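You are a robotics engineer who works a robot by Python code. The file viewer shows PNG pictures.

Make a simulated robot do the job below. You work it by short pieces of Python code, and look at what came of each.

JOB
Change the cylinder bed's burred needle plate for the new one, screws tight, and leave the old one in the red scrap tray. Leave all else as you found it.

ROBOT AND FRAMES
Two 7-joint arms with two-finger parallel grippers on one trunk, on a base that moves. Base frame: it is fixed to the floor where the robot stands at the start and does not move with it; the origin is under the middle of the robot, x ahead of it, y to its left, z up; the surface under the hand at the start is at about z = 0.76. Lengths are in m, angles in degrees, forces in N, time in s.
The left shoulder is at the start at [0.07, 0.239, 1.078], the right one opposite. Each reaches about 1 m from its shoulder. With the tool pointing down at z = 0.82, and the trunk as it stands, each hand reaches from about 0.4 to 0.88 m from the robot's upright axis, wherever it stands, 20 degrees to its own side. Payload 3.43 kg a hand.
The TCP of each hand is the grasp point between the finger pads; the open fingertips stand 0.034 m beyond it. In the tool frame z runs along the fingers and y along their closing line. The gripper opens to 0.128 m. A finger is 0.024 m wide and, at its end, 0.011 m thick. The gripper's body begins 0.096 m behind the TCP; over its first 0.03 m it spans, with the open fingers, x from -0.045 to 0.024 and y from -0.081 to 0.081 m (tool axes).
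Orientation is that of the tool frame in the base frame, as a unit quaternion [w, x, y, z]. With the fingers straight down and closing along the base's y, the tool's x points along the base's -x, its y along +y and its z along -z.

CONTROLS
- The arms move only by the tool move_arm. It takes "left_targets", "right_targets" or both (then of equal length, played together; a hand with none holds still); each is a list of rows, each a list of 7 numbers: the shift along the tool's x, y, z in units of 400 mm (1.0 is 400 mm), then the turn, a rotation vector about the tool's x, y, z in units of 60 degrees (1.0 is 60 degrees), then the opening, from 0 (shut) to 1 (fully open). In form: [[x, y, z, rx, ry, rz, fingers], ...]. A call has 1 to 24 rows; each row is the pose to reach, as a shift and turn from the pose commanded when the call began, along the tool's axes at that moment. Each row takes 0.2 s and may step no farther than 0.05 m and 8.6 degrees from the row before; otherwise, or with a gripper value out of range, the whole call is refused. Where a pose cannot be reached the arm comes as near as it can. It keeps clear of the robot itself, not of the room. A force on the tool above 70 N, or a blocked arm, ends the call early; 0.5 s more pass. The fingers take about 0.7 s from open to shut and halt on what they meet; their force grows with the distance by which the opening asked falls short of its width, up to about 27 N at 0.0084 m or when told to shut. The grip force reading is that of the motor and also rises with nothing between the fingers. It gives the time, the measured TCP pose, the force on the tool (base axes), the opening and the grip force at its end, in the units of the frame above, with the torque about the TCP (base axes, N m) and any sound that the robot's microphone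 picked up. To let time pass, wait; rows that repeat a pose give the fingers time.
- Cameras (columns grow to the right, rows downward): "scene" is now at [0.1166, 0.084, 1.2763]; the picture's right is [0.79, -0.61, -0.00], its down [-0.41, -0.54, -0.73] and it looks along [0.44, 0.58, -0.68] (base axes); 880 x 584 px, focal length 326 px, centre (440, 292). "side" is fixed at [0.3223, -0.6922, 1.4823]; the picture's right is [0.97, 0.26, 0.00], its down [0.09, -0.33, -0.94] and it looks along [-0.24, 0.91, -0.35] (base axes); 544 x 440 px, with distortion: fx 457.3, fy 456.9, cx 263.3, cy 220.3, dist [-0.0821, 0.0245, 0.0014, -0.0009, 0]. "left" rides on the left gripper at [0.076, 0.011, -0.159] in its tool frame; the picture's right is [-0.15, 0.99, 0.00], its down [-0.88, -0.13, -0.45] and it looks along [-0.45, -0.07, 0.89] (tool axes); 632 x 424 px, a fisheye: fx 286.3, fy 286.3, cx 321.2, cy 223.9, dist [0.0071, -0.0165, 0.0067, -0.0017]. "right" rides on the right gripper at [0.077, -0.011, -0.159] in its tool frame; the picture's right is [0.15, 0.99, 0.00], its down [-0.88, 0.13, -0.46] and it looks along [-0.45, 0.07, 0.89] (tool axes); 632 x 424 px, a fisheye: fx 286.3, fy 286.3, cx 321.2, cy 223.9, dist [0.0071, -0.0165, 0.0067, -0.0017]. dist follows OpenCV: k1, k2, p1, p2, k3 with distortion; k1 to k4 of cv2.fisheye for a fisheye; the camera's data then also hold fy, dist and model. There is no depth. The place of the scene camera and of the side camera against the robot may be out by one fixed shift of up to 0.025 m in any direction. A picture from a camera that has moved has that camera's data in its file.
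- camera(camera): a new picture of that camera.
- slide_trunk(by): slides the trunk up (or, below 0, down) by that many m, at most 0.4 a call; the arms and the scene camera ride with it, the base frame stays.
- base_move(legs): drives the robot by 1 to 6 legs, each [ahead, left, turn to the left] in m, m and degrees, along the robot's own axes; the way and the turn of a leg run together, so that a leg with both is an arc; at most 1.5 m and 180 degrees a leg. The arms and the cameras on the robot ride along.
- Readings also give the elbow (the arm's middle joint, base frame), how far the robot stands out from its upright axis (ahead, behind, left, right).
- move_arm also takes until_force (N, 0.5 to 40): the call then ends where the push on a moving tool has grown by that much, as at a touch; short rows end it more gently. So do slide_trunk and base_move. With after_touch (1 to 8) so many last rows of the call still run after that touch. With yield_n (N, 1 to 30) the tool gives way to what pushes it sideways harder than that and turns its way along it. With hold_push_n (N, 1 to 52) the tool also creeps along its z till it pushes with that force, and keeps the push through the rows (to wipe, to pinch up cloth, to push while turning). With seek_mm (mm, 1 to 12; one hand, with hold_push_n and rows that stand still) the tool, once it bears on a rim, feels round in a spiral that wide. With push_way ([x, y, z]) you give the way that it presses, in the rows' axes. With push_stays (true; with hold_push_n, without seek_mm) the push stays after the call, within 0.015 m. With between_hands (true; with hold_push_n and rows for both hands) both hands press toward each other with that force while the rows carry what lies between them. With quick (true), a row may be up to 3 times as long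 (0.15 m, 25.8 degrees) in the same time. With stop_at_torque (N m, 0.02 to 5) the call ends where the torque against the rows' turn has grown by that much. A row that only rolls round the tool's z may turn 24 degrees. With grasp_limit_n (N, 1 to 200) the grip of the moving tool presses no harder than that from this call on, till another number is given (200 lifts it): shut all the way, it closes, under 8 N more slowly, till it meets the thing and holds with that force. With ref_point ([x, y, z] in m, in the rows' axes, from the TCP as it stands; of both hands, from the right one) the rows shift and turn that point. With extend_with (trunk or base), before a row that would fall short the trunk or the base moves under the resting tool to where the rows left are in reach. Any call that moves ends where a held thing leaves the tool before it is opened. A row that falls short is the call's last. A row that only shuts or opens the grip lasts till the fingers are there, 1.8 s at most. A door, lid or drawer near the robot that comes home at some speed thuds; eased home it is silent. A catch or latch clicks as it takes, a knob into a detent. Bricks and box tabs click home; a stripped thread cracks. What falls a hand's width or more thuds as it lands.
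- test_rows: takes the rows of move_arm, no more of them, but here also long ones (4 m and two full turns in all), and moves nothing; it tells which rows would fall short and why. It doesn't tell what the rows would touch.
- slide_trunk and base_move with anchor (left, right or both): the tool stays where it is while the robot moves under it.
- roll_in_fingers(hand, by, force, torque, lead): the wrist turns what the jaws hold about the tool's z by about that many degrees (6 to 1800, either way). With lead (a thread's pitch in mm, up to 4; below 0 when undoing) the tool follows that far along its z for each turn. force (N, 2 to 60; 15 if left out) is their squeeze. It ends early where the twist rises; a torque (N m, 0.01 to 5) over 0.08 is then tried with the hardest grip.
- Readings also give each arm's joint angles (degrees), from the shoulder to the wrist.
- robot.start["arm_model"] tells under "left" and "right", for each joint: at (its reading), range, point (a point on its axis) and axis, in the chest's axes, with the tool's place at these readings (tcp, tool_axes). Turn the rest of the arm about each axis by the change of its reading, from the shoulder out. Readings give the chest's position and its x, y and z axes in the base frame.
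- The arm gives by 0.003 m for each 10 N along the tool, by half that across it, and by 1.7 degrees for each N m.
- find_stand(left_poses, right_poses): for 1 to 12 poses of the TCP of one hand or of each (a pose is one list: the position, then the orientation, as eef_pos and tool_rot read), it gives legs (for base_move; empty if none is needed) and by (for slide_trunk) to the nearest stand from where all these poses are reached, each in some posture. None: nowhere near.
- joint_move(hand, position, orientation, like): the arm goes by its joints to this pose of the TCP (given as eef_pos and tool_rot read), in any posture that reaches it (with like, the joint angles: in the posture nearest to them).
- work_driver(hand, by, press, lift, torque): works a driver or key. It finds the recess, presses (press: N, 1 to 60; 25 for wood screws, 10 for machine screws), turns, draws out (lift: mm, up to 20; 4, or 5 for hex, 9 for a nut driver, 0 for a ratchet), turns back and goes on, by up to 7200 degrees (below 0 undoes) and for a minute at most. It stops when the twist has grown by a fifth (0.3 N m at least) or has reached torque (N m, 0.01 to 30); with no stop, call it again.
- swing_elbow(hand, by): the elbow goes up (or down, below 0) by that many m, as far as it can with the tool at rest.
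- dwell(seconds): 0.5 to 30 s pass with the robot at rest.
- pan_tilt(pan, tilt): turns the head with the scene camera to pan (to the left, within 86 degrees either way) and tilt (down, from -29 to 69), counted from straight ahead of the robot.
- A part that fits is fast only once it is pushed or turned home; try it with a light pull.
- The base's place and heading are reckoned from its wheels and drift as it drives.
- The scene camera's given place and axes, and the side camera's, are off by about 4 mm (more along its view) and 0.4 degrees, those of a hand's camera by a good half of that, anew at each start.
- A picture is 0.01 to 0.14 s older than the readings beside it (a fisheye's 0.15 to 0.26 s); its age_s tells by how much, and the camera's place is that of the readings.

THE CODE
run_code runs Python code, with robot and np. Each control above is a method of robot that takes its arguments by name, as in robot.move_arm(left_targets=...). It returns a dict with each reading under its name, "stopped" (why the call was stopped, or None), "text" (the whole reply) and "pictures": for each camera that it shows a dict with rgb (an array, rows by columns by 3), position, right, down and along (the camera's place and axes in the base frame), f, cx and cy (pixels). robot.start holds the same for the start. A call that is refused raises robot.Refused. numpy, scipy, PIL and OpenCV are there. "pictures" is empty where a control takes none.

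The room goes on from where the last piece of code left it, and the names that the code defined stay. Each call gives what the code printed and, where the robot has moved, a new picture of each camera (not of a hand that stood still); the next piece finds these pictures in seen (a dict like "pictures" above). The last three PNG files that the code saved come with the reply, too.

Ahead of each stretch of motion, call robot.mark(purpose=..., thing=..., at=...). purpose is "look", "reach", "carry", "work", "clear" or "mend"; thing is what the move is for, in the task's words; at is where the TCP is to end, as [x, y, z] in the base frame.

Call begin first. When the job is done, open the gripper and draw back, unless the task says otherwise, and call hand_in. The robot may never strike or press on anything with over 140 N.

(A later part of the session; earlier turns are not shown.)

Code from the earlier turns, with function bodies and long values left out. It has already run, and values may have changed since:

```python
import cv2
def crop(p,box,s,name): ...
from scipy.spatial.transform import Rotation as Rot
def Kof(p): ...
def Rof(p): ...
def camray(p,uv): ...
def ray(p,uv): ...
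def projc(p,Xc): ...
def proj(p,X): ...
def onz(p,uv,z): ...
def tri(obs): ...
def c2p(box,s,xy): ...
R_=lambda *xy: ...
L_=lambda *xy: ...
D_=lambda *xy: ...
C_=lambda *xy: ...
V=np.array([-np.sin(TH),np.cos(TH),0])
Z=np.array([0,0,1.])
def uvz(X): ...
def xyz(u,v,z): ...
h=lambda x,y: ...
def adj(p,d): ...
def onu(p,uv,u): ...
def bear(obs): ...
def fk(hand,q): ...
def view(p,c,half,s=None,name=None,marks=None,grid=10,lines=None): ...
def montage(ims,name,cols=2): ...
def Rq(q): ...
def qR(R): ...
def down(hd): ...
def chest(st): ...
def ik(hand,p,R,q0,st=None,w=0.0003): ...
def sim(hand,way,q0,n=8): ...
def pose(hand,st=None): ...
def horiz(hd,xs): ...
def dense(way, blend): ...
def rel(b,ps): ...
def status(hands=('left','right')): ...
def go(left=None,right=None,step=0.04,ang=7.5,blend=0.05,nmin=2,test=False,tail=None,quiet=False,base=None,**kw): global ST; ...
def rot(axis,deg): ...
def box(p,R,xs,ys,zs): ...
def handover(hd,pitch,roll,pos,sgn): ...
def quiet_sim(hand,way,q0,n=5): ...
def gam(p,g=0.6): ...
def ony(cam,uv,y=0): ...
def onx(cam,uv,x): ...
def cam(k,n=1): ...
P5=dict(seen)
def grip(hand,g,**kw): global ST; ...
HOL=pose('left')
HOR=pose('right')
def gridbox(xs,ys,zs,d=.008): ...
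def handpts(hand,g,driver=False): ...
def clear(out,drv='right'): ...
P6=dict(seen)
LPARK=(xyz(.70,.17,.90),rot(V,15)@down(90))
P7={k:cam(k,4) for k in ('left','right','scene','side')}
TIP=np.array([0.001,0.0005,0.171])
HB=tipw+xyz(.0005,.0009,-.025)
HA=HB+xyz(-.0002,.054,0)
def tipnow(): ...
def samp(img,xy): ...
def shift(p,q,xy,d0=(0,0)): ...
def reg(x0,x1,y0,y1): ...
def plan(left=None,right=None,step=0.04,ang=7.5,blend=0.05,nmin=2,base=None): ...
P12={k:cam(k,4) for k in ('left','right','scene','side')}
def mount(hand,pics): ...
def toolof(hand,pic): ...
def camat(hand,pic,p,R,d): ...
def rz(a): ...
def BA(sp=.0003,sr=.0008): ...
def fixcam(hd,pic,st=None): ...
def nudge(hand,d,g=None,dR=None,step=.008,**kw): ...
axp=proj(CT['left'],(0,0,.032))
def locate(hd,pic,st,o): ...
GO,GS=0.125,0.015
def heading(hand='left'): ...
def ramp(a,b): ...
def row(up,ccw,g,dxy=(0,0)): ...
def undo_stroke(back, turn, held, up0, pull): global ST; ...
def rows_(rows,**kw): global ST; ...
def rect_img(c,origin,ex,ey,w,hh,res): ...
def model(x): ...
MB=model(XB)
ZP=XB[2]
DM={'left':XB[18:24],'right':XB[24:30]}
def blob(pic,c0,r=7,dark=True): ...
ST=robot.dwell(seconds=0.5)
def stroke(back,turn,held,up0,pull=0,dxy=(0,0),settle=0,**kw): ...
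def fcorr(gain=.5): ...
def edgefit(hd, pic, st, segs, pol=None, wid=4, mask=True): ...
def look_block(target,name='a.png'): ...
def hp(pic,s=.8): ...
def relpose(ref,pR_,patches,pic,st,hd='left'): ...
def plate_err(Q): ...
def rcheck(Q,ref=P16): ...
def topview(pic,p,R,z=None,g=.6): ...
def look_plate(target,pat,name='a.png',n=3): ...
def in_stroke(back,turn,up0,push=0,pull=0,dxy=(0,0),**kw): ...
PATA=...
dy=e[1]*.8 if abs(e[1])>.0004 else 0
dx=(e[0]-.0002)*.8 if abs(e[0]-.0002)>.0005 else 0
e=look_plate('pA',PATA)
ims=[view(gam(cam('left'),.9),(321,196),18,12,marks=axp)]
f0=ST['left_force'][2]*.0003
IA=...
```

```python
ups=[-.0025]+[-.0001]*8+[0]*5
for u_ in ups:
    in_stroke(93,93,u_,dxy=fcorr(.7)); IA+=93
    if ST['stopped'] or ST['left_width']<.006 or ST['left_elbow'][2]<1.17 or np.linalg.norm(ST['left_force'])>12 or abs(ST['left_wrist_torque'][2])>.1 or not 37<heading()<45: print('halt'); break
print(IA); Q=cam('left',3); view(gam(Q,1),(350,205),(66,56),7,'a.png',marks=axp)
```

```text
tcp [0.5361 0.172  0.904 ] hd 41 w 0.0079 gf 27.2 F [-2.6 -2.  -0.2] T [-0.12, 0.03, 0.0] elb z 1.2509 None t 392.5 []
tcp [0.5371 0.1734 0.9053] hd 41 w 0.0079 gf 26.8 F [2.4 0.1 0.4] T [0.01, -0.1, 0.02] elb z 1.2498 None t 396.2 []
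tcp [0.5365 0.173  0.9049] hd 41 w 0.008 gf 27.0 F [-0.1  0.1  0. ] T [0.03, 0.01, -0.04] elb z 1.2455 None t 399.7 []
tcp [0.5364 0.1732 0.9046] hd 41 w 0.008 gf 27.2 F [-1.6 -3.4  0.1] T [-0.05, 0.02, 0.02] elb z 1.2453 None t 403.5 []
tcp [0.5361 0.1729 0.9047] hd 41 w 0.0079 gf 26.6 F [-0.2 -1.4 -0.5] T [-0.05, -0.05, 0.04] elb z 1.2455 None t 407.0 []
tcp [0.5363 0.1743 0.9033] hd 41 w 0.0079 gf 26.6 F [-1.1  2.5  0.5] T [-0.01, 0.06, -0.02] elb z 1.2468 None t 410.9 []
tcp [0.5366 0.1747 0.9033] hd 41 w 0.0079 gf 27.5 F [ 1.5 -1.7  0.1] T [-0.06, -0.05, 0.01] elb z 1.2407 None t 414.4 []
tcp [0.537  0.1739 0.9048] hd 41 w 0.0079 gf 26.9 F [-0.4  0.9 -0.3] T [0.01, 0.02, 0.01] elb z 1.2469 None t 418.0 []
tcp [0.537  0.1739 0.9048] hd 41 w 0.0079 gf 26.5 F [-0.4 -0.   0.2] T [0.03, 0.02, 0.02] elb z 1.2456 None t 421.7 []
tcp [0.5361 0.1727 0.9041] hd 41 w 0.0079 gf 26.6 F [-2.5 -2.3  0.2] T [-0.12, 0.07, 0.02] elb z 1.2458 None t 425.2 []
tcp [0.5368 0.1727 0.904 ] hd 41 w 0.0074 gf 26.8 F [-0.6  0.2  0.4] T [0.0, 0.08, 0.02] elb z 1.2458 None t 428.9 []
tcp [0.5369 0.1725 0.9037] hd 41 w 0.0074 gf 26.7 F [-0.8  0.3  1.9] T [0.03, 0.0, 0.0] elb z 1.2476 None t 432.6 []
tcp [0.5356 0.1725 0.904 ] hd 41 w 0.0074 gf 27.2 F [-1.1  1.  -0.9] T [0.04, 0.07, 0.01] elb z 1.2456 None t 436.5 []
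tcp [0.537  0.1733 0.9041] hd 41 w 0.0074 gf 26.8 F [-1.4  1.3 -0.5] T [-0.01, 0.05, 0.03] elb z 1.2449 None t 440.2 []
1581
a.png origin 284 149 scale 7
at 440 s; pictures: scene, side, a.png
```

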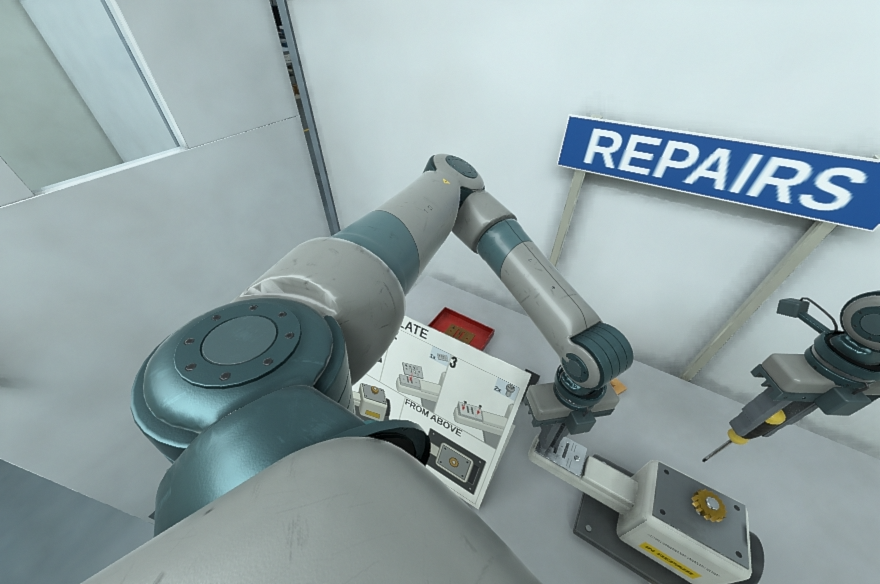

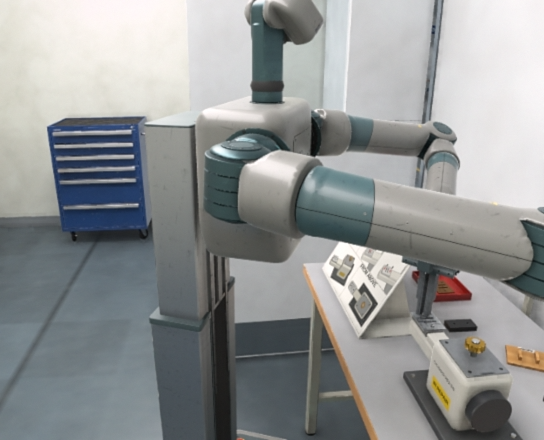

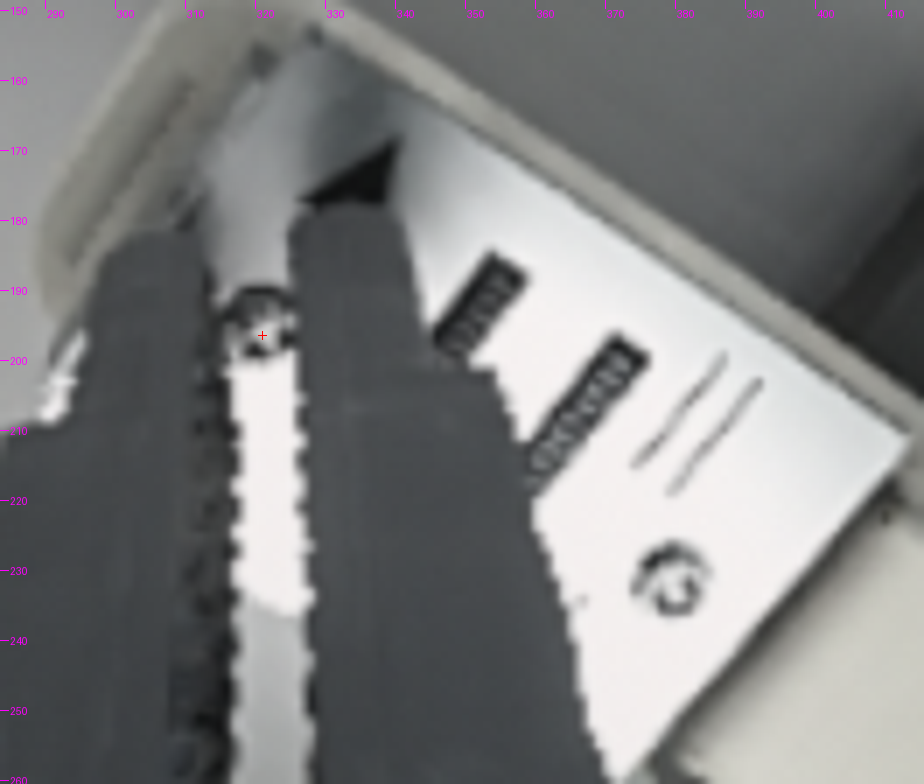

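```python
robot.mark(purpose="clear",thing="needle plate screw",at=LPARK[0].tolist())
rows_([row(0,0,GO)])
p,R=pose('left'); a,A=pose('right'); Rd=down(90); HB2=HB+xyz(.0006,.0002,.0005); HA2=HA+xyz(.0006,.0002,.0003)
tgt=HB2+.007*Z-Rd@TIP
Lw=[(p+.02*Z,R,GO),(xyz(.555,.152,.93),down(60),.16),(xyz(.67,.16,.925),rot(V,8)@down(82),.16),(*LPARK,.16)]
Rw=[(xyz(.665,-.05,1.09),down(50),0),(xyz(.60,.03,1.13),down(75),0),(tgt+.03*Z,Rd,0),(tgt,Rd,0)]
DELAY={'right':5}
out=go(left=Lw,right=Rw,test=True,blend=.03,step=.035); res=clear(out)
if min(res['hands'])>.04 and min(res['right-machine'])>.025 and min(res['left-card'])>.017:
    robot.mark(purpose="reach",thing="needle plate screw",at=tgt.tolist())
    _=go(left=Lw,right=Rw,blend=.03,step=.035); print(uvz(HB2-tipnow()))
    P33={k:cam(k,3) for k in ('left','right','scene','side')}; ST33=ST
    montage([view(P33['left'],(182,252),20,12),view(P33['right'],(323,152),20,12),view(P33['scene'],(578,455),20,12),view(P33['side'],(432,320),20,12)],'a.png')
    montage([view(x['left'],(180,225),(38,45),9) for x in (P7,P33)],'b.png')
DELAY={}
```

```text
tcp [0.5381 0.1727 0.9037] hd 41 w 0.0164 gf 0.1 F [-0.   0.6 -0.1] T [0.04, 0.01, 0.01] elb z 1.246 None t 440.7 []
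18 rows; every row is in reach
{'left-card': (0.022, 0), 'left-machine': (0.12, 3), 'left-sign': (0.112, 8), 'right-card': (0.107, 17), 'right-machine': (0.04, 11), 'right-sign': (0.138, 0), 'hands': (0.089, 7)} hands [0.174 0.163 0.152 0.14  0.138 0.129 0.101 0.089 0.1   0.105 0.107 0.111 0.11  0.099 0.095 0.097 0.096 0.094]
left uvz [0.6996 0.1698 0.9025] z [-0.259   0.0025 -0.9659] xhead 89.9 w 0.0194 gf 0.0 F [ 0.3 -0.4  0.6] T [0.02, 0.01, -0.02] 
   q [82.1, 39.3, -103.0, 93.1, 97.3, -76.4, -17.5] elbow [0.6502 0.4722 1.2407]
right uvz [0.5366 0.1182 1.0519] z [-0.0005 -0.0028 -1.    ] xhead 90.0 w 0.0294 gf 27.1 F [ 0.   0.3 -1.3] T [0.02, 0.01, -0.03] 
   q [90.3, 1.4, -91.1, 108.2, -90.3, 89.1, -4.3] elbow [ 0.4731 -0.212   1.2994]
t 445.4 stopped None chest [0.0248, 0.1894, 1.2951]
>> left joints allow a turn about the tool's z of: [150.0, -190.0]
>> right joints allow a turn about the tool's z of: [170.0, -160.0]
[-0.0001  0.0005 -0.0072]
at 445 s; pictures: scene, right, left, side, a.png, b.png
```

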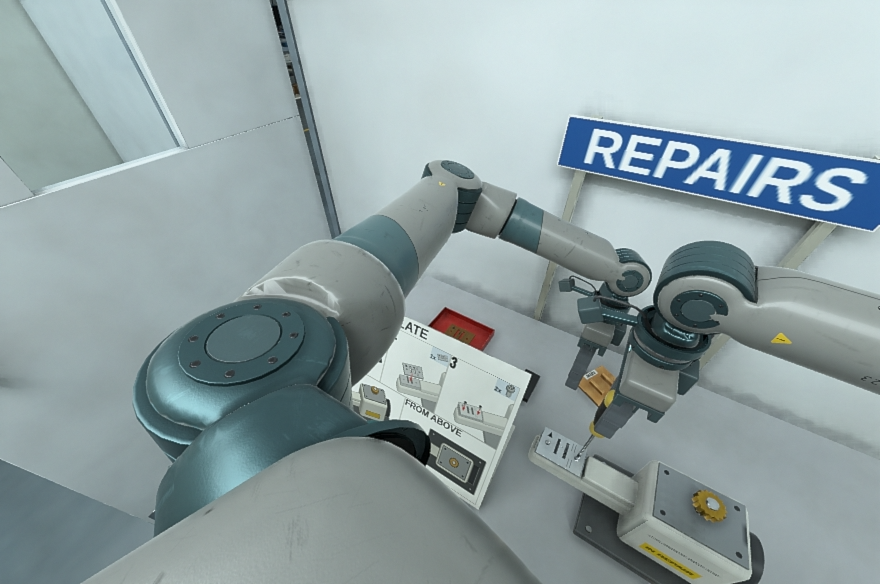

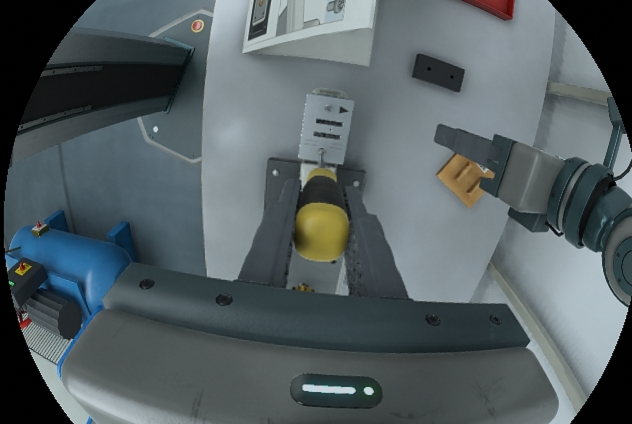

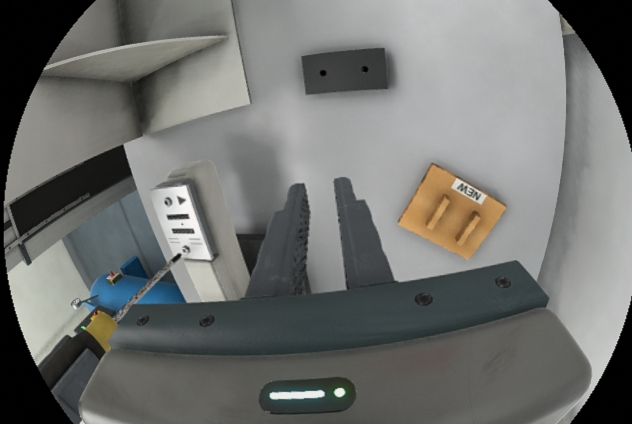

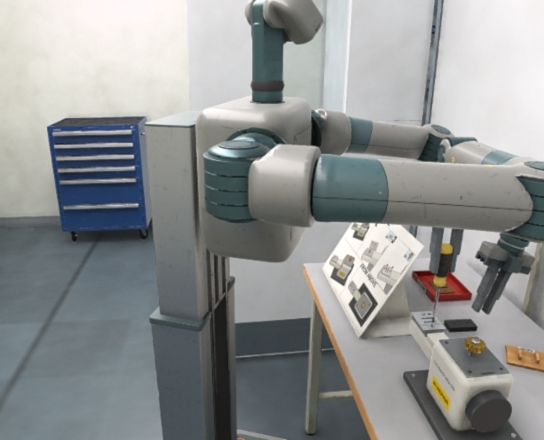

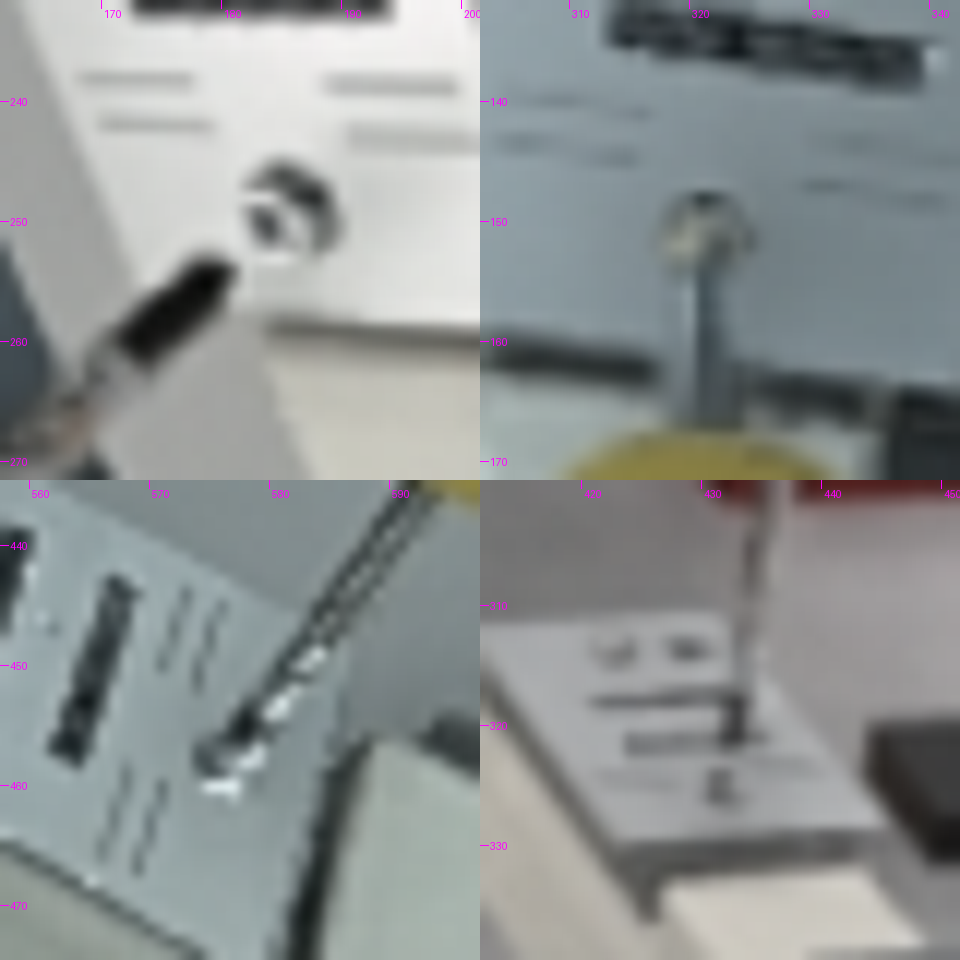

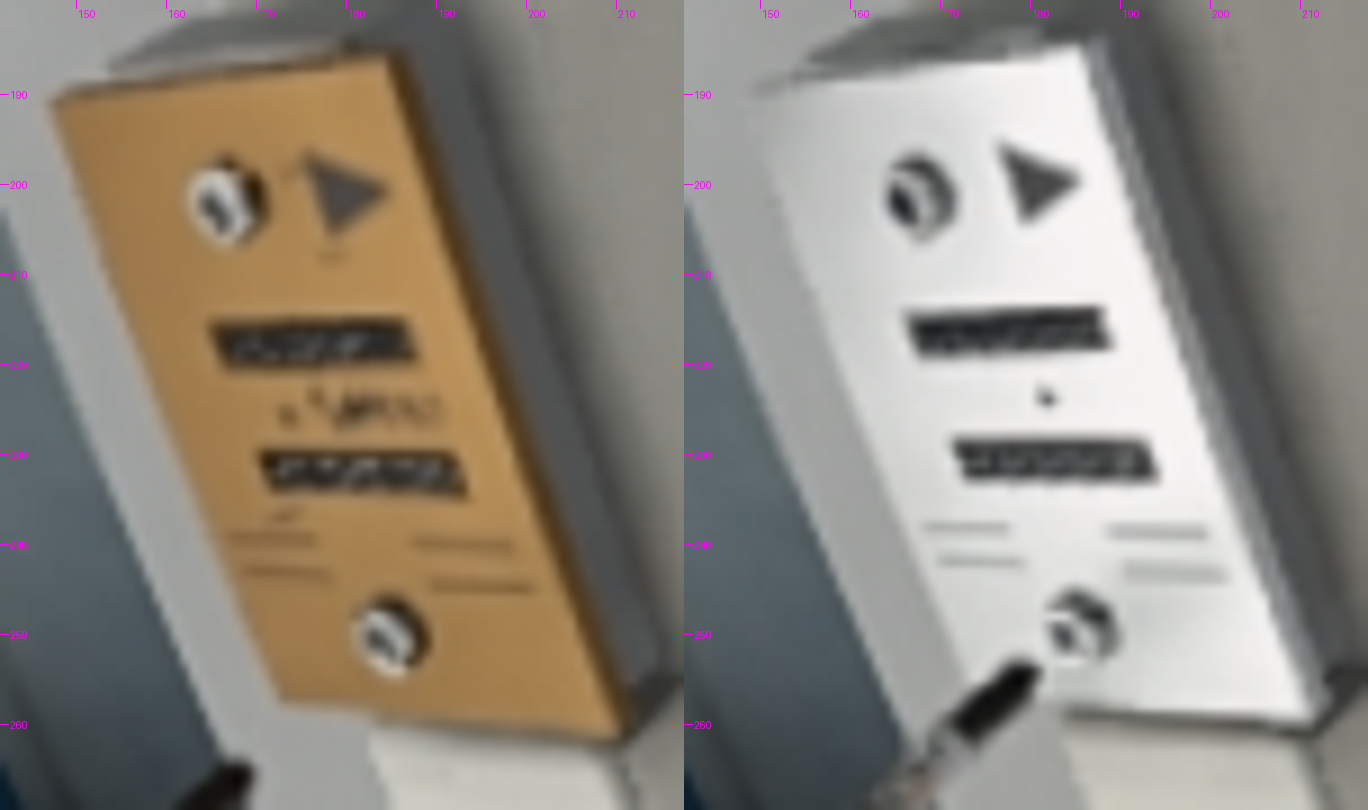

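```python
robot.mark(purpose="work",thing="needle plate screw",at=pose('right')[0].tolist())
ST=robot.work_driver(hand='right',by=720,press=10,lift=4); status(['right']); print(uvz(tipnow())); print(ST['text'])
P34={k:cam(k,3) for k in ('left','right')}
montage([view(P33['left'],(184,250),16,14),view(P34['left'],(184,250),16,14),view(P34['right'],(322,160),16,14)],'a.png',3)
```

```text
right uvz [0.5383 0.1196 1.0425] z [-0.0055 -0.0065 -1.    ] xhead 30.4 w 0.0294 gf 26.5 F [-0.4 -1.   0.1] T [-0.02, 0.04, 0.02] 
   q [85.5, 1.1, -87.8, 107.6, -93.6, 93.7, 54.9] elbow [ 0.4717 -0.2116  1.261 ]
t 487.8 stopped the twist has grown chest [0.0248, 0.1894, 1.2949]
>> turned: 334.0
>> stopped: the twist has grown
[0.5385 0.1186 0.8715]
time: 487.8
left_eef_pos: [0.5924, 0.4091, 0.9025]
left_tool_rot: [-0.075, 0.562, 0.817, -0.107]
left_force: [-0.2, 0.6, -0.1]
left_wrist_torque: [-0.01, 0.0, 0.01]
left_width: 0.0194
left_grip_force: 0.1
left_joint angles: [82.1, 39.3, -103.0, 93.0, 97.3, -76.4, -17.6]
left_elbow: [0.4378, 0.6738, 1.2407]
right_eef_pos: [0.4597, 0.3046, 1.0425]
right_tool_rot: [0.003, 0.901, 0.434, -0.003]
right_force: [0.0, -1.1, 0.1]
right_wrist_torque: [-0.02, 0.04, 0.02]
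right_width: 0.0294
right_grip_force: 26.5
right_joint angles: [85.5, 1.1, -87.8, 107.6, -93.6, 93.7, 54.9]
right_elbow: [0.5162, -0.0285, 1.261]
trunk travel left (down, up): [-0.776, 0.164]
robot x, y, heading: [0.0185, 0.187, -0.2]
stands out: [0.692, 0.299, 0.569, 0.301]
chest position: [0.0248, 0.1894, 1.2949]
chest axes: [[1.0, -0.001, -0.0045], [0.0009, 1.0, -0.0014], [0.0045, 0.0014, 1.0]]
head pan, tilt: [52.6, 42.6]
turned: 334.0
stopped: the twist has grown
at 488 s; pictures: scene, right, side, a.png
```

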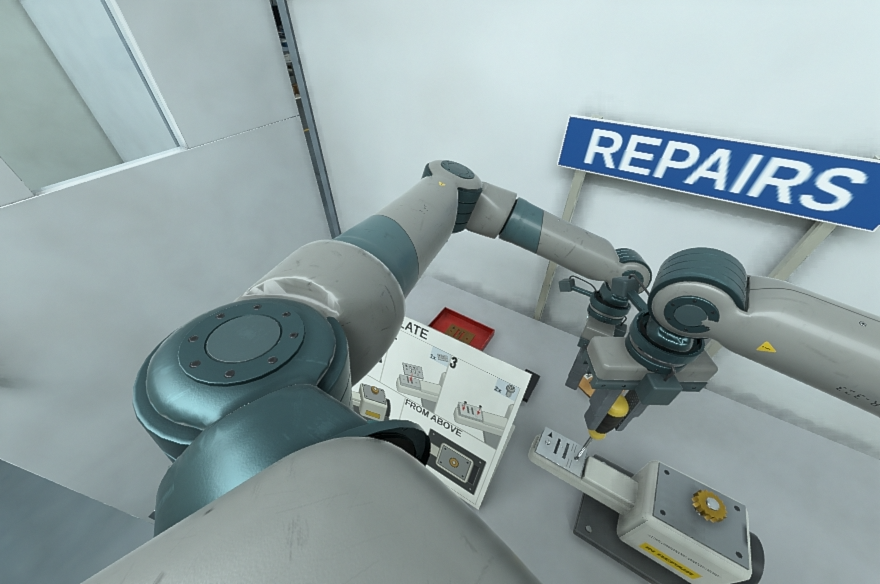

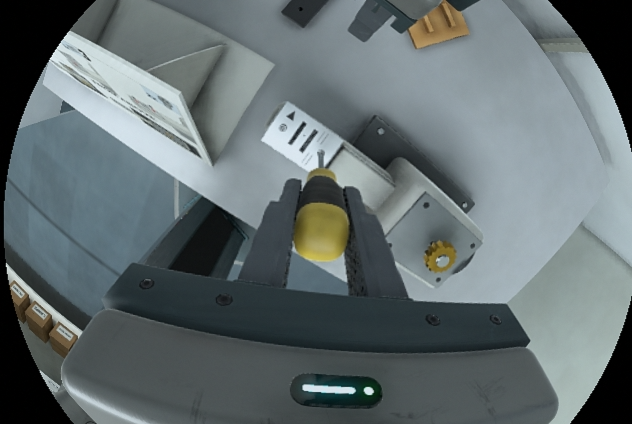

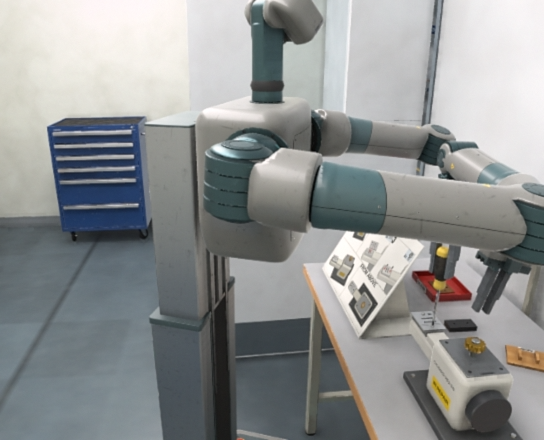

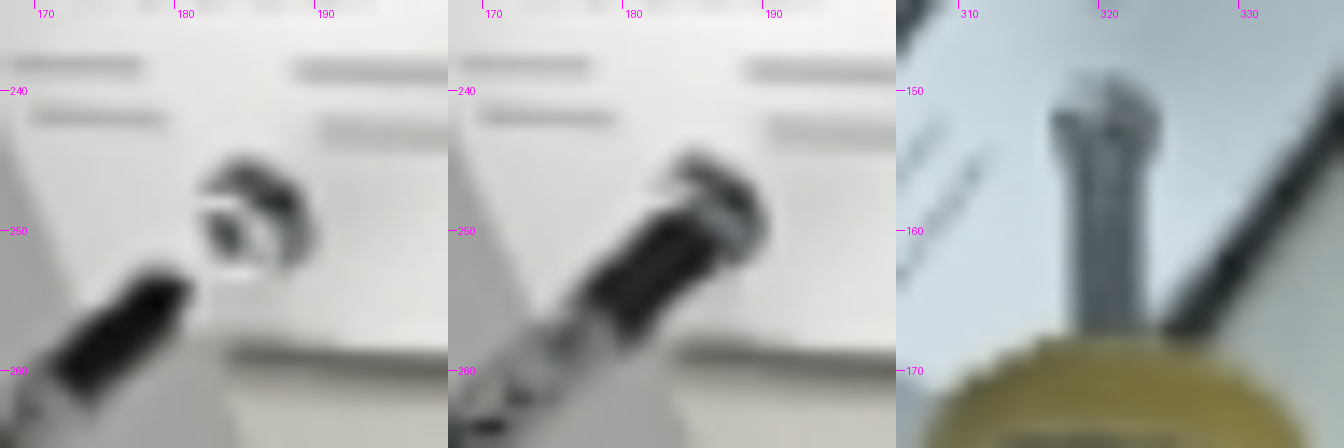

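```python
def snug(n=16,tq=.45,st=1.0):
    global ST
    h0=heading('right')
    ST=robot.move_arm(right_targets=[row(0,0,0)]*4+[row(0,-st*i,0) for i in range(1,n+1)],hold_push_n=15,stop_at_torque=tq); status(['right']); print('turned',(h0-heading('right')+180)%360-180,'tip',uvz(tipnow()))
snug()
```

```text
right uvz [0.5363 0.119  1.0424] z [ 0.0017 -0.0081 -1.    ] xhead 16.1 w 0.0294 gf 26.6 F [-0.5 -0.9 12.9] T [-0.08, 0.1, 0.47] 
   q [85.2, 1.0, -87.6, 107.9, -94.2, 94.1, 69.4] elbow [ 0.4732 -0.2103  1.2634]
t 493.0 stopped None chest [0.0231, 0.1879, 1.2948]
>> right joints allow a turn about the tool's z of: [100.0, -240.0]
turned 14.351197100535671 tip [0.5377 0.1174 0.8714]
at 493 s; pictures: scene, right, side
```

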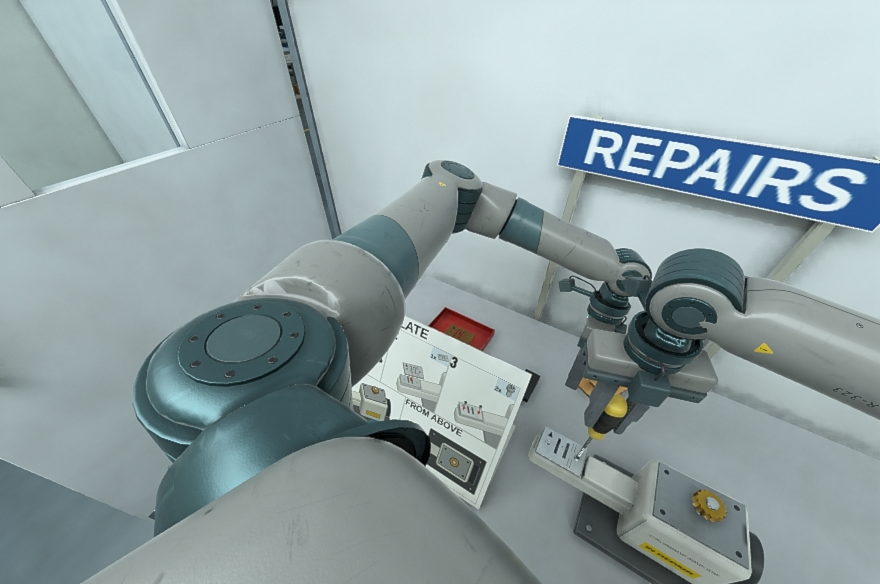

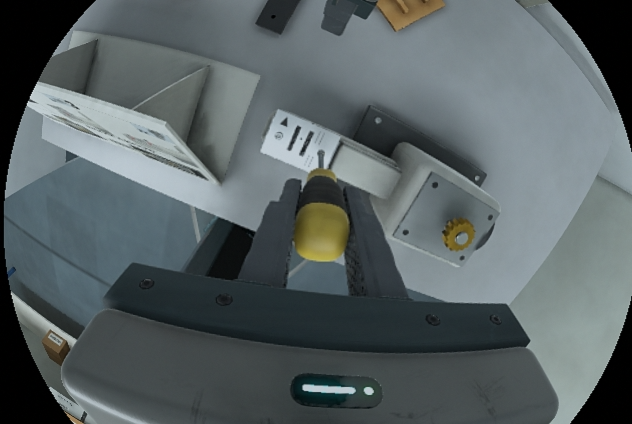

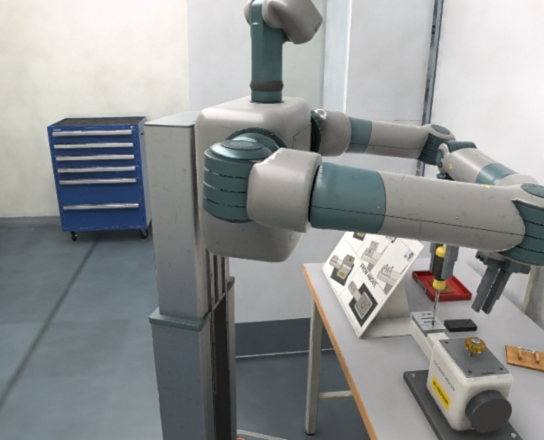

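```python
robot.mark(purpose="clear",thing="needle plate screw",at=(pose('right')[0]+.008*Z).tolist())
ST=robot.move_arm(right_targets=[row(.001,2.5,0),row(.006,3,0),row(.013,3,0)]); status(['right'])
a,A=pose('right'); tgt=HA2+.007*Z-Rd@TIP
if tipnow()[2]>.877:
    robot.mark(purpose="reach",thing="needle plate screw",at=tgt.tolist())
    _=go(right=[((a+tgt)/2+.005*Z,down(55),0),(tgt,Rd,0)],blend=.02); print(uvz(HA2-tipnow()))
    P35={k:cam(k,3) for k in ('left','right','scene','side')}
    montage([view(P35['left'],(162,204),20,12),view(P35['right'],(323,152),20,12),view(P35['scene'],(549,440),20,12),view(P35['side'],(423,310),20,12)],'a.png')
```

```text
right uvz [0.5365 0.1201 1.0501] z [-0.0062 -0.0078 -0.9999] xhead 18.2 w 0.0294 gf 27.1 F [ 0.2 -0.7 -0.6] T [-0.01, -0.01, 0.0] 
   q [85.9, 1.1, -87.0, 107.8, -93.1, 94.5, 67.3] elbow [ 0.4722 -0.2135  1.2646]
t 494.3 stopped None chest [0.0251, 0.1891, 1.2958]
>> right joints allow a turn about the tool's z of: [100.0, -230.0]
right uvz [0.5355 0.1708 1.0511] z [ 0.0055  0.0062 -1.    ] xhead 89.7 w 0.0294 gf 27.2 F [-0.9 -1.  -0.9] T [0.05, 0.0, 0.01] 
   q [86.9, -5.1, -88.1, 104.1, -93.0, 92.4, -1.7] elbow [ 0.4873 -0.1653  1.2737]
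t 497.2 stopped None chest [0.0252, 0.1892, 1.2958]
>> right joints allow a turn about the tool's z of: [180.0, -170.0]
[-0.0002  0.0002 -0.0066]
at 497 s; pictures: scene, right, side, a.png
```

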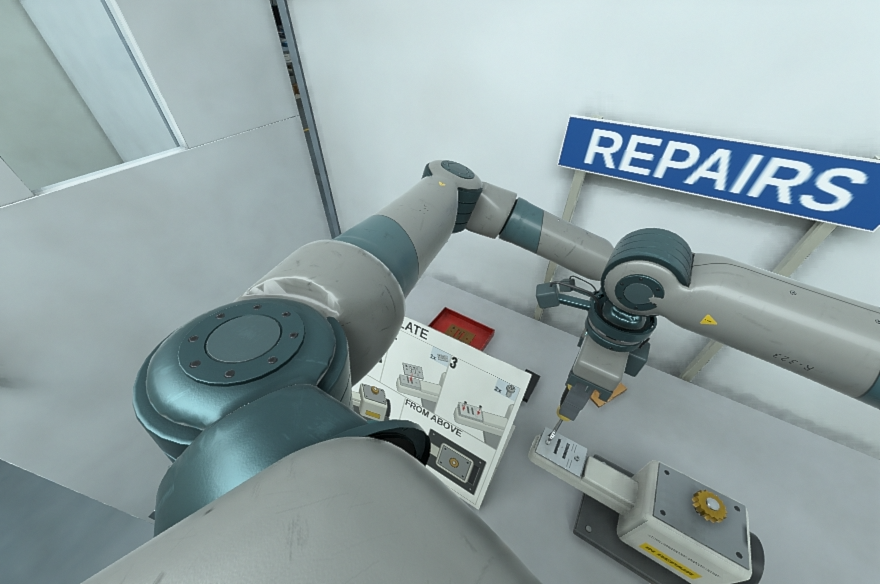

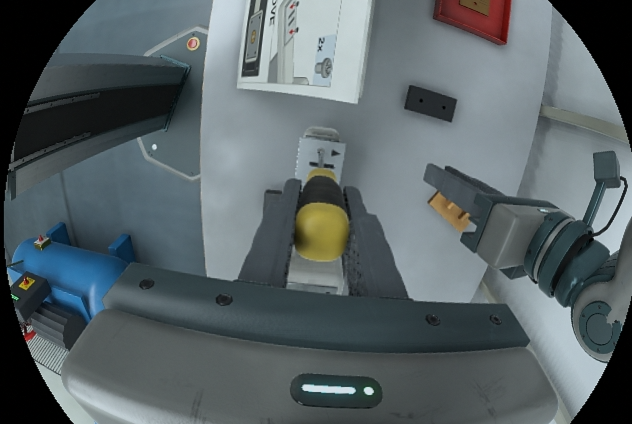

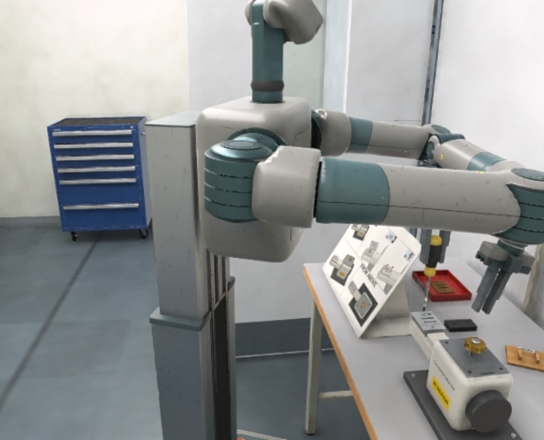

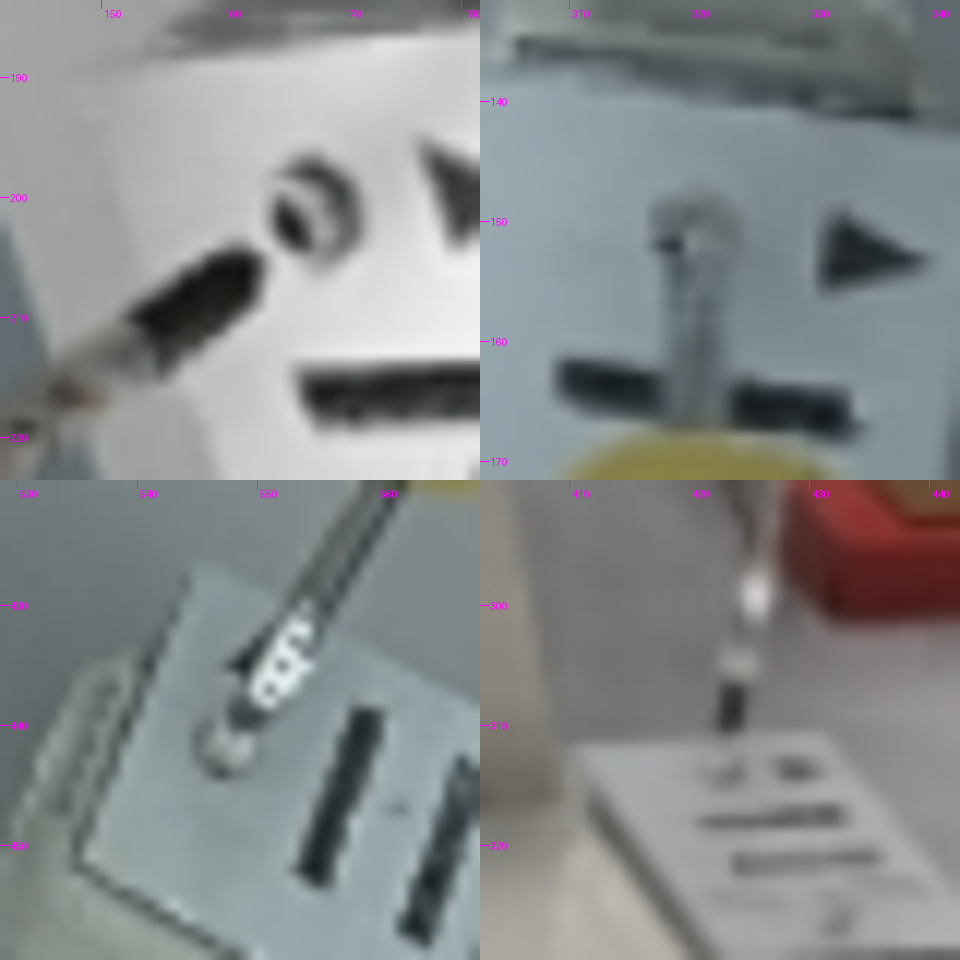

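```python
robot.mark(purpose="work",thing="needle plate screw",at=pose('right')[0].tolist())
ST=robot.work_driver(hand='right',by=720,press=10,lift=4); status(['right']); print(uvz(tipnow()))
P36={k:cam(k,3) for k in ('left','right')}
montage([view(P35['left'],(166,202),16,14),view(P36['left'],(166,202),16,14),view(P36['right'],(322,160),16,14)],'a.png',3)
if ST['stopped']=='the twist has grown' and tipnow()[2]<.873: snug()
```

```text
right uvz [0.5346 0.1745 1.0419] z [ 0.0006 -0.004  -1.    ] xhead 37.8 w 0.0294 gf 25.9 F [-0.2  0.1  1.6] T [-0.04, 0.03, -0.01] 
   q [85.4, -6.0, -88.0, 103.3, -94.2, 93.9, 50.3] elbow [ 0.4853 -0.1607  1.2608]
t 529.8 stopped the twist has grown chest [0.0253, 0.1893, 1.2956]
>> turned: 274.0
>> stopped: the twist has grown
[0.5358 0.174  0.8709]
right uvz [0.5346 0.1727 1.0425] z [ 0.0041 -0.0039 -1.    ] xhead 23.7 w 0.0294 gf 26.6 F [-0.8  0.5 -0.7] T [0.02, 0.08, 0.03] 
   q [85.1, -5.9, -87.7, 103.6, -94.6, 94.1, 64.4] elbow [ 0.4865 -0.1578  1.2596]
t 535.4 stopped stopped in row 20 (right hand): the torque grew by the amount asked; the commanded pose is now the measured one chest [0.0254, 0.1894, 1.2955]
>> right joints allow a turn about the tool's z of: [110.0, -230.0]
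>> stopped in row 20 (right hand): the torque grew by the amount asked; the commanded pose is now the measured one
turned 14.154340260821925 tip [0.5364 0.172  0.8715]
at 535 s; pictures: scene, right, side, a.png
```

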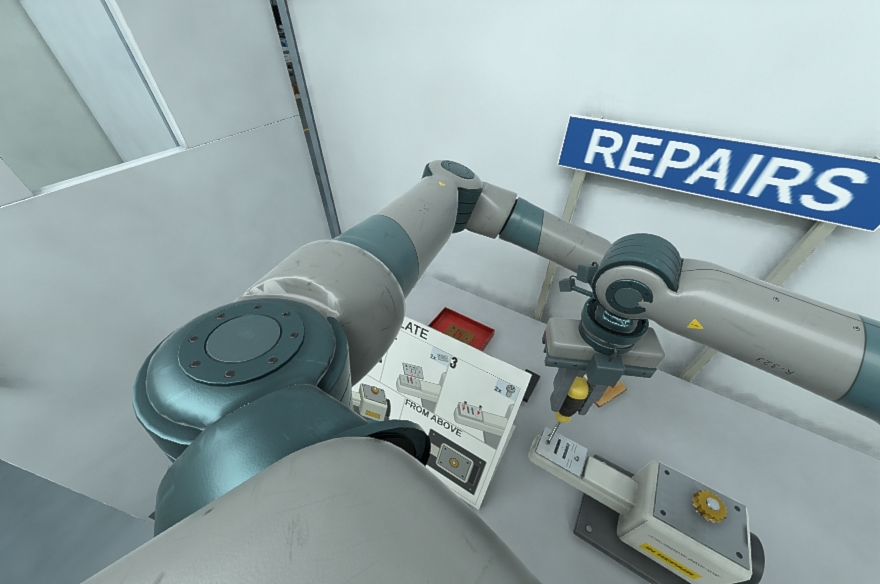

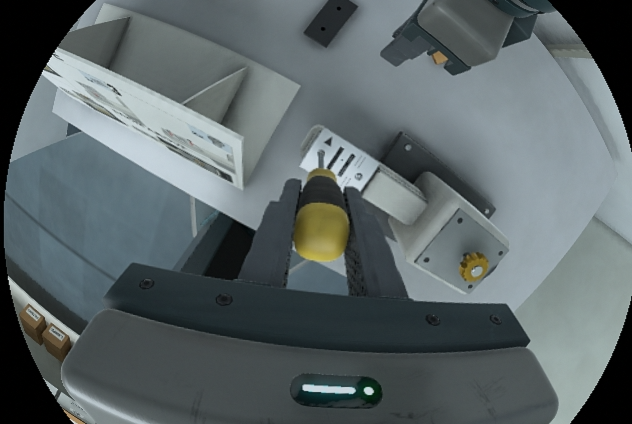

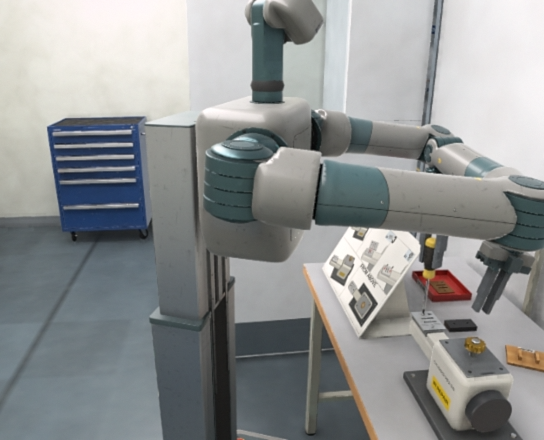

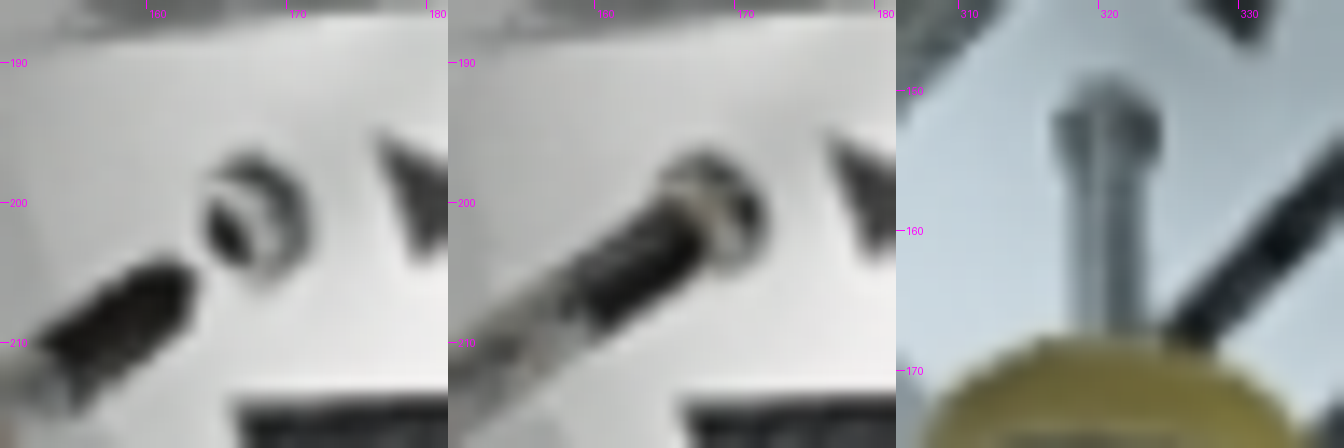

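```python
def cap(pic):
    im=cv2.resize(pic['rgb'][190:275,280:362].astype(np.float32),None,fx=4,fy=4,interpolation=cv2.INTER_CUBIC); y=(im[...,0]+im[...,1])/2-im[...,2]
    m=(y>.4*np.median(y[150:190,145:185])).astype(np.uint8); cs=max(cv2.findContours(m,cv2.RETR_EXTERNAL,cv2.CHAIN_APPROX_NONE)[0],key=len)
    m=np.zeros_like(m); cv2.fillPoly(m,[cs],1); ys,xs=np.nonzero(m); z=(xs-xs.mean())+1j*(ys-ys.mean())
    return (xs.mean()/4+280).round(1),(ys.mean()/4+190).round(1),(np.degrees(np.angle(-(z**4).sum()))/4).round(1)
print(cap(P5['right']),cap(P6['right']),cap(P12['right']),cap(cam('right',2)))
robot.mark(purpose="clear",thing="needle plate screw",at=(pose('right')[0]+.012*Z).tolist())
ST=robot.move_arm(right_targets=[row(.001,2,0),row(.005,2.5,0),row(.012,2.5,0)]); status(['right'])
P37={'left':cam('left',4)}; montage([view(x['left'],(180,225),(38,45),9) for x in (P7,P37)],'b.png')
p,R=pose('left'); a,A=pose('right'); pl,Rl=HOL; pr,Rr=HOR
Lw=[(xyz(.72,.225,1.07),rot(V,14)@down(150),.3),(pl-.045*Rl[:,2],Rl,.38)]
Rw=[(a+xyz(.005,-.04,.03),down(50),0),(xyz(.57,.085,1.115),rot(V,-12)@down(110),0),(pr,Rr,0)]
DELAY={}
out=go(left=Lw,right=Rw,test=True,blend=.05,ang=8); res=clear(out)
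```

```text
(np.float64(321.3), np.float64(229.3), np.float64(7.9)) (np.float64(321.7), np.float64(231.0), np.float64(9.7)) (np.float64(321.6), np.float64(232.1), np.float64(8.0)) (np.float64(321.4), np.float64(232.1), np.float64(6.7))
right uvz [0.5352 0.1742 1.0526] z [ 0.0062 -0.0037 -1.    ] xhead 26.0 w 0.0294 gf 26.5 F [-0.6  0.4 -0.5] T [0.0, 0.03, 0.03] 
   q [86.0, -6.0, -86.8, 103.6, -93.6, 94.7, 62.4] elbow [ 0.4853 -0.1604  1.2687]
t 536.5 stopped None chest [0.0252, 0.1894, 1.2958]
>> right joints allow a turn about the tool's z of: [110.0, -230.0]
19 rows; every row is in reach
{'left-card': (0.119, 0), 'left-machine': (0.167, 0), 'left-sign': (0.046, 13), 'right-card': (0.043, 0), 'right-machine': (0.084, 9), 'right-sign': (0.252, 18), 'hands': (0.018, 18)} hands [0.095 0.097 0.102 0.103 0.098 0.094 0.092 0.093 0.096 0.103 0.098 0.087 0.077 0.065 0.052 0.041 0.029 0.024 0.018]
at 536 s; pictures: scene, right, side, b.png
```

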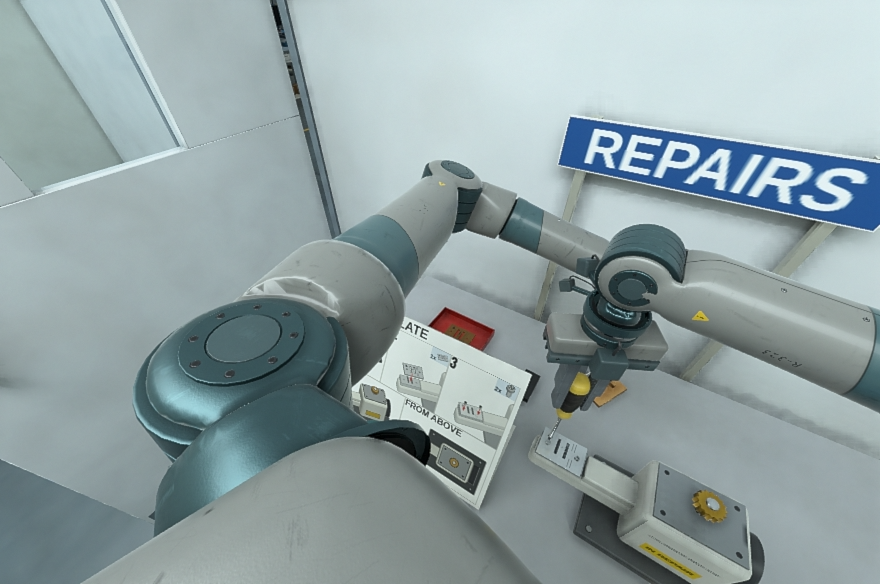

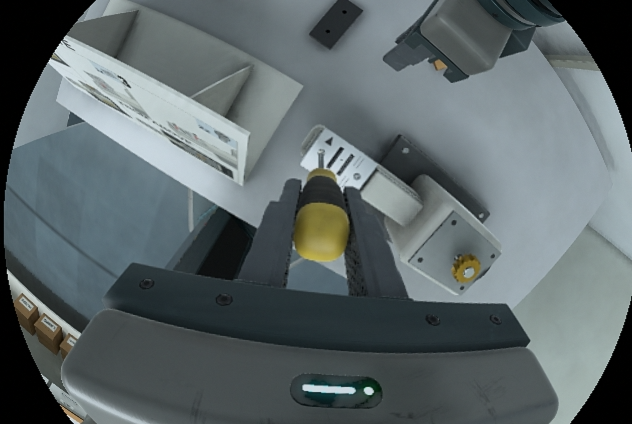

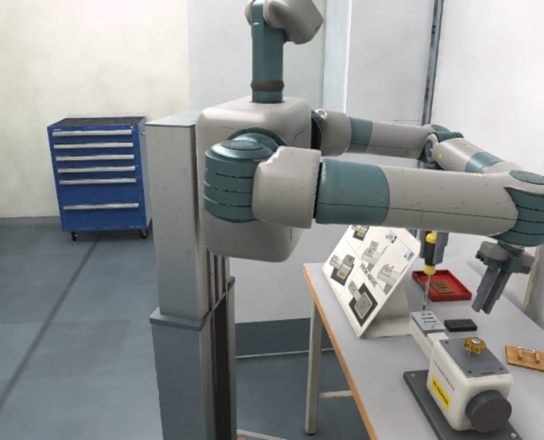

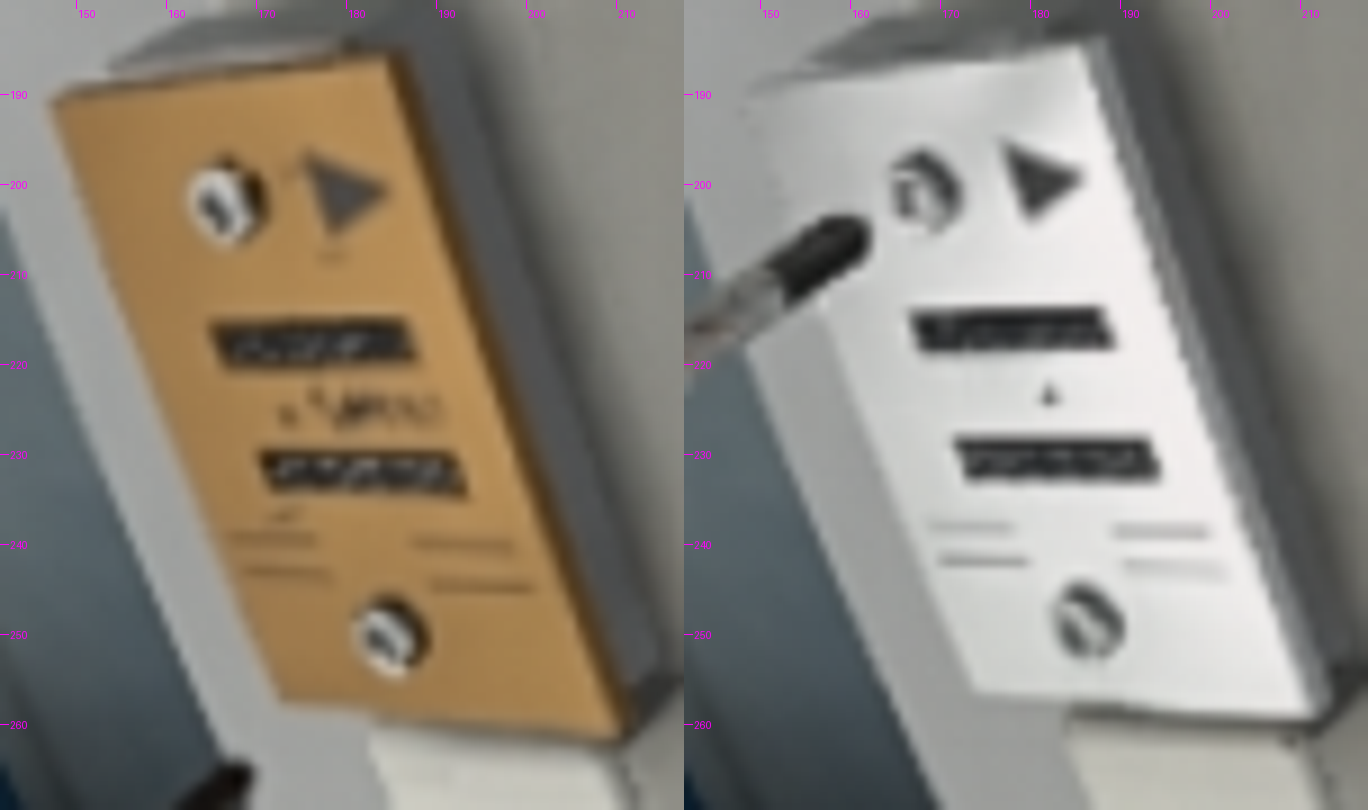

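```python
robot.mark(purpose="carry",thing="screwdriver",at=pr.tolist())
_=go(left=Lw,right=Rw,blend=.05,ang=8)
P38={k:cam(k,2) for k in ('left','right')}
p,R=pose('left'); a,A=pose('right'); col=HOR[1].T@(HOL[0]+.0305*HOL[1][:,2]-HOR[0]); print(col,'collar in left',R.T@(a+A@col-p),np.degrees(Rot.from_matrix((HOL[1].T@HOR[1]).T@(R.T@A)).as_rotvec()))
c=camat('left',P38['left'],p,R,DM['left'])
montage([view(gam(P6['left'],.8),(320,190),(55,70),5),view(gam(P38['left'],.8),(320,190),(55,70),5,marks=proj(c,[a+A@(col+[0,0,s]) for s in (0,.017,.06)]))],'a.png')
```

```text
left uvz [0.6886 0.1619 1.1487] z [-0.4067 -0.6039 -0.6855] xhead -145.6 w 0.0486 gf 0.0 F [-0.4 -0.4  0.2] T [-0.01, 0.05, 0.02] 
   q [98.1, 56.9, -98.5, 100.0, 137.1, -66.9, 94.5] elbow [0.6036 0.5922 1.3275]
right uvz [0.6265 0.0962 1.1441] z [ 0.5605  0.3539 -0.7487] xhead 150.1 w 0.0294 gf 26.3 F [ 0.1  0.2 -0.7] T [-0.06, 0.01, 0.02] 
   q [90.7, 16.8, -86.2, 121.8, -121.5, 68.3, -67.5] elbow [ 0.4211 -0.3189  1.3016]
t 540.9 stopped None chest [0.0243, 0.1898, 1.2944]
>> left joints allow a turn about the tool's z of: [280.0, -100.0]
>> right joints allow a turn about the tool's z of: [280.0, -180.0]
[ 0.0011 -0.0001  0.0567] collar in left [ 0.0032 -0.0001  0.0725] [-0.0664 -0.0472 -0.1756]
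at 541 s; pictures: scene, right, left, side, a.png
```

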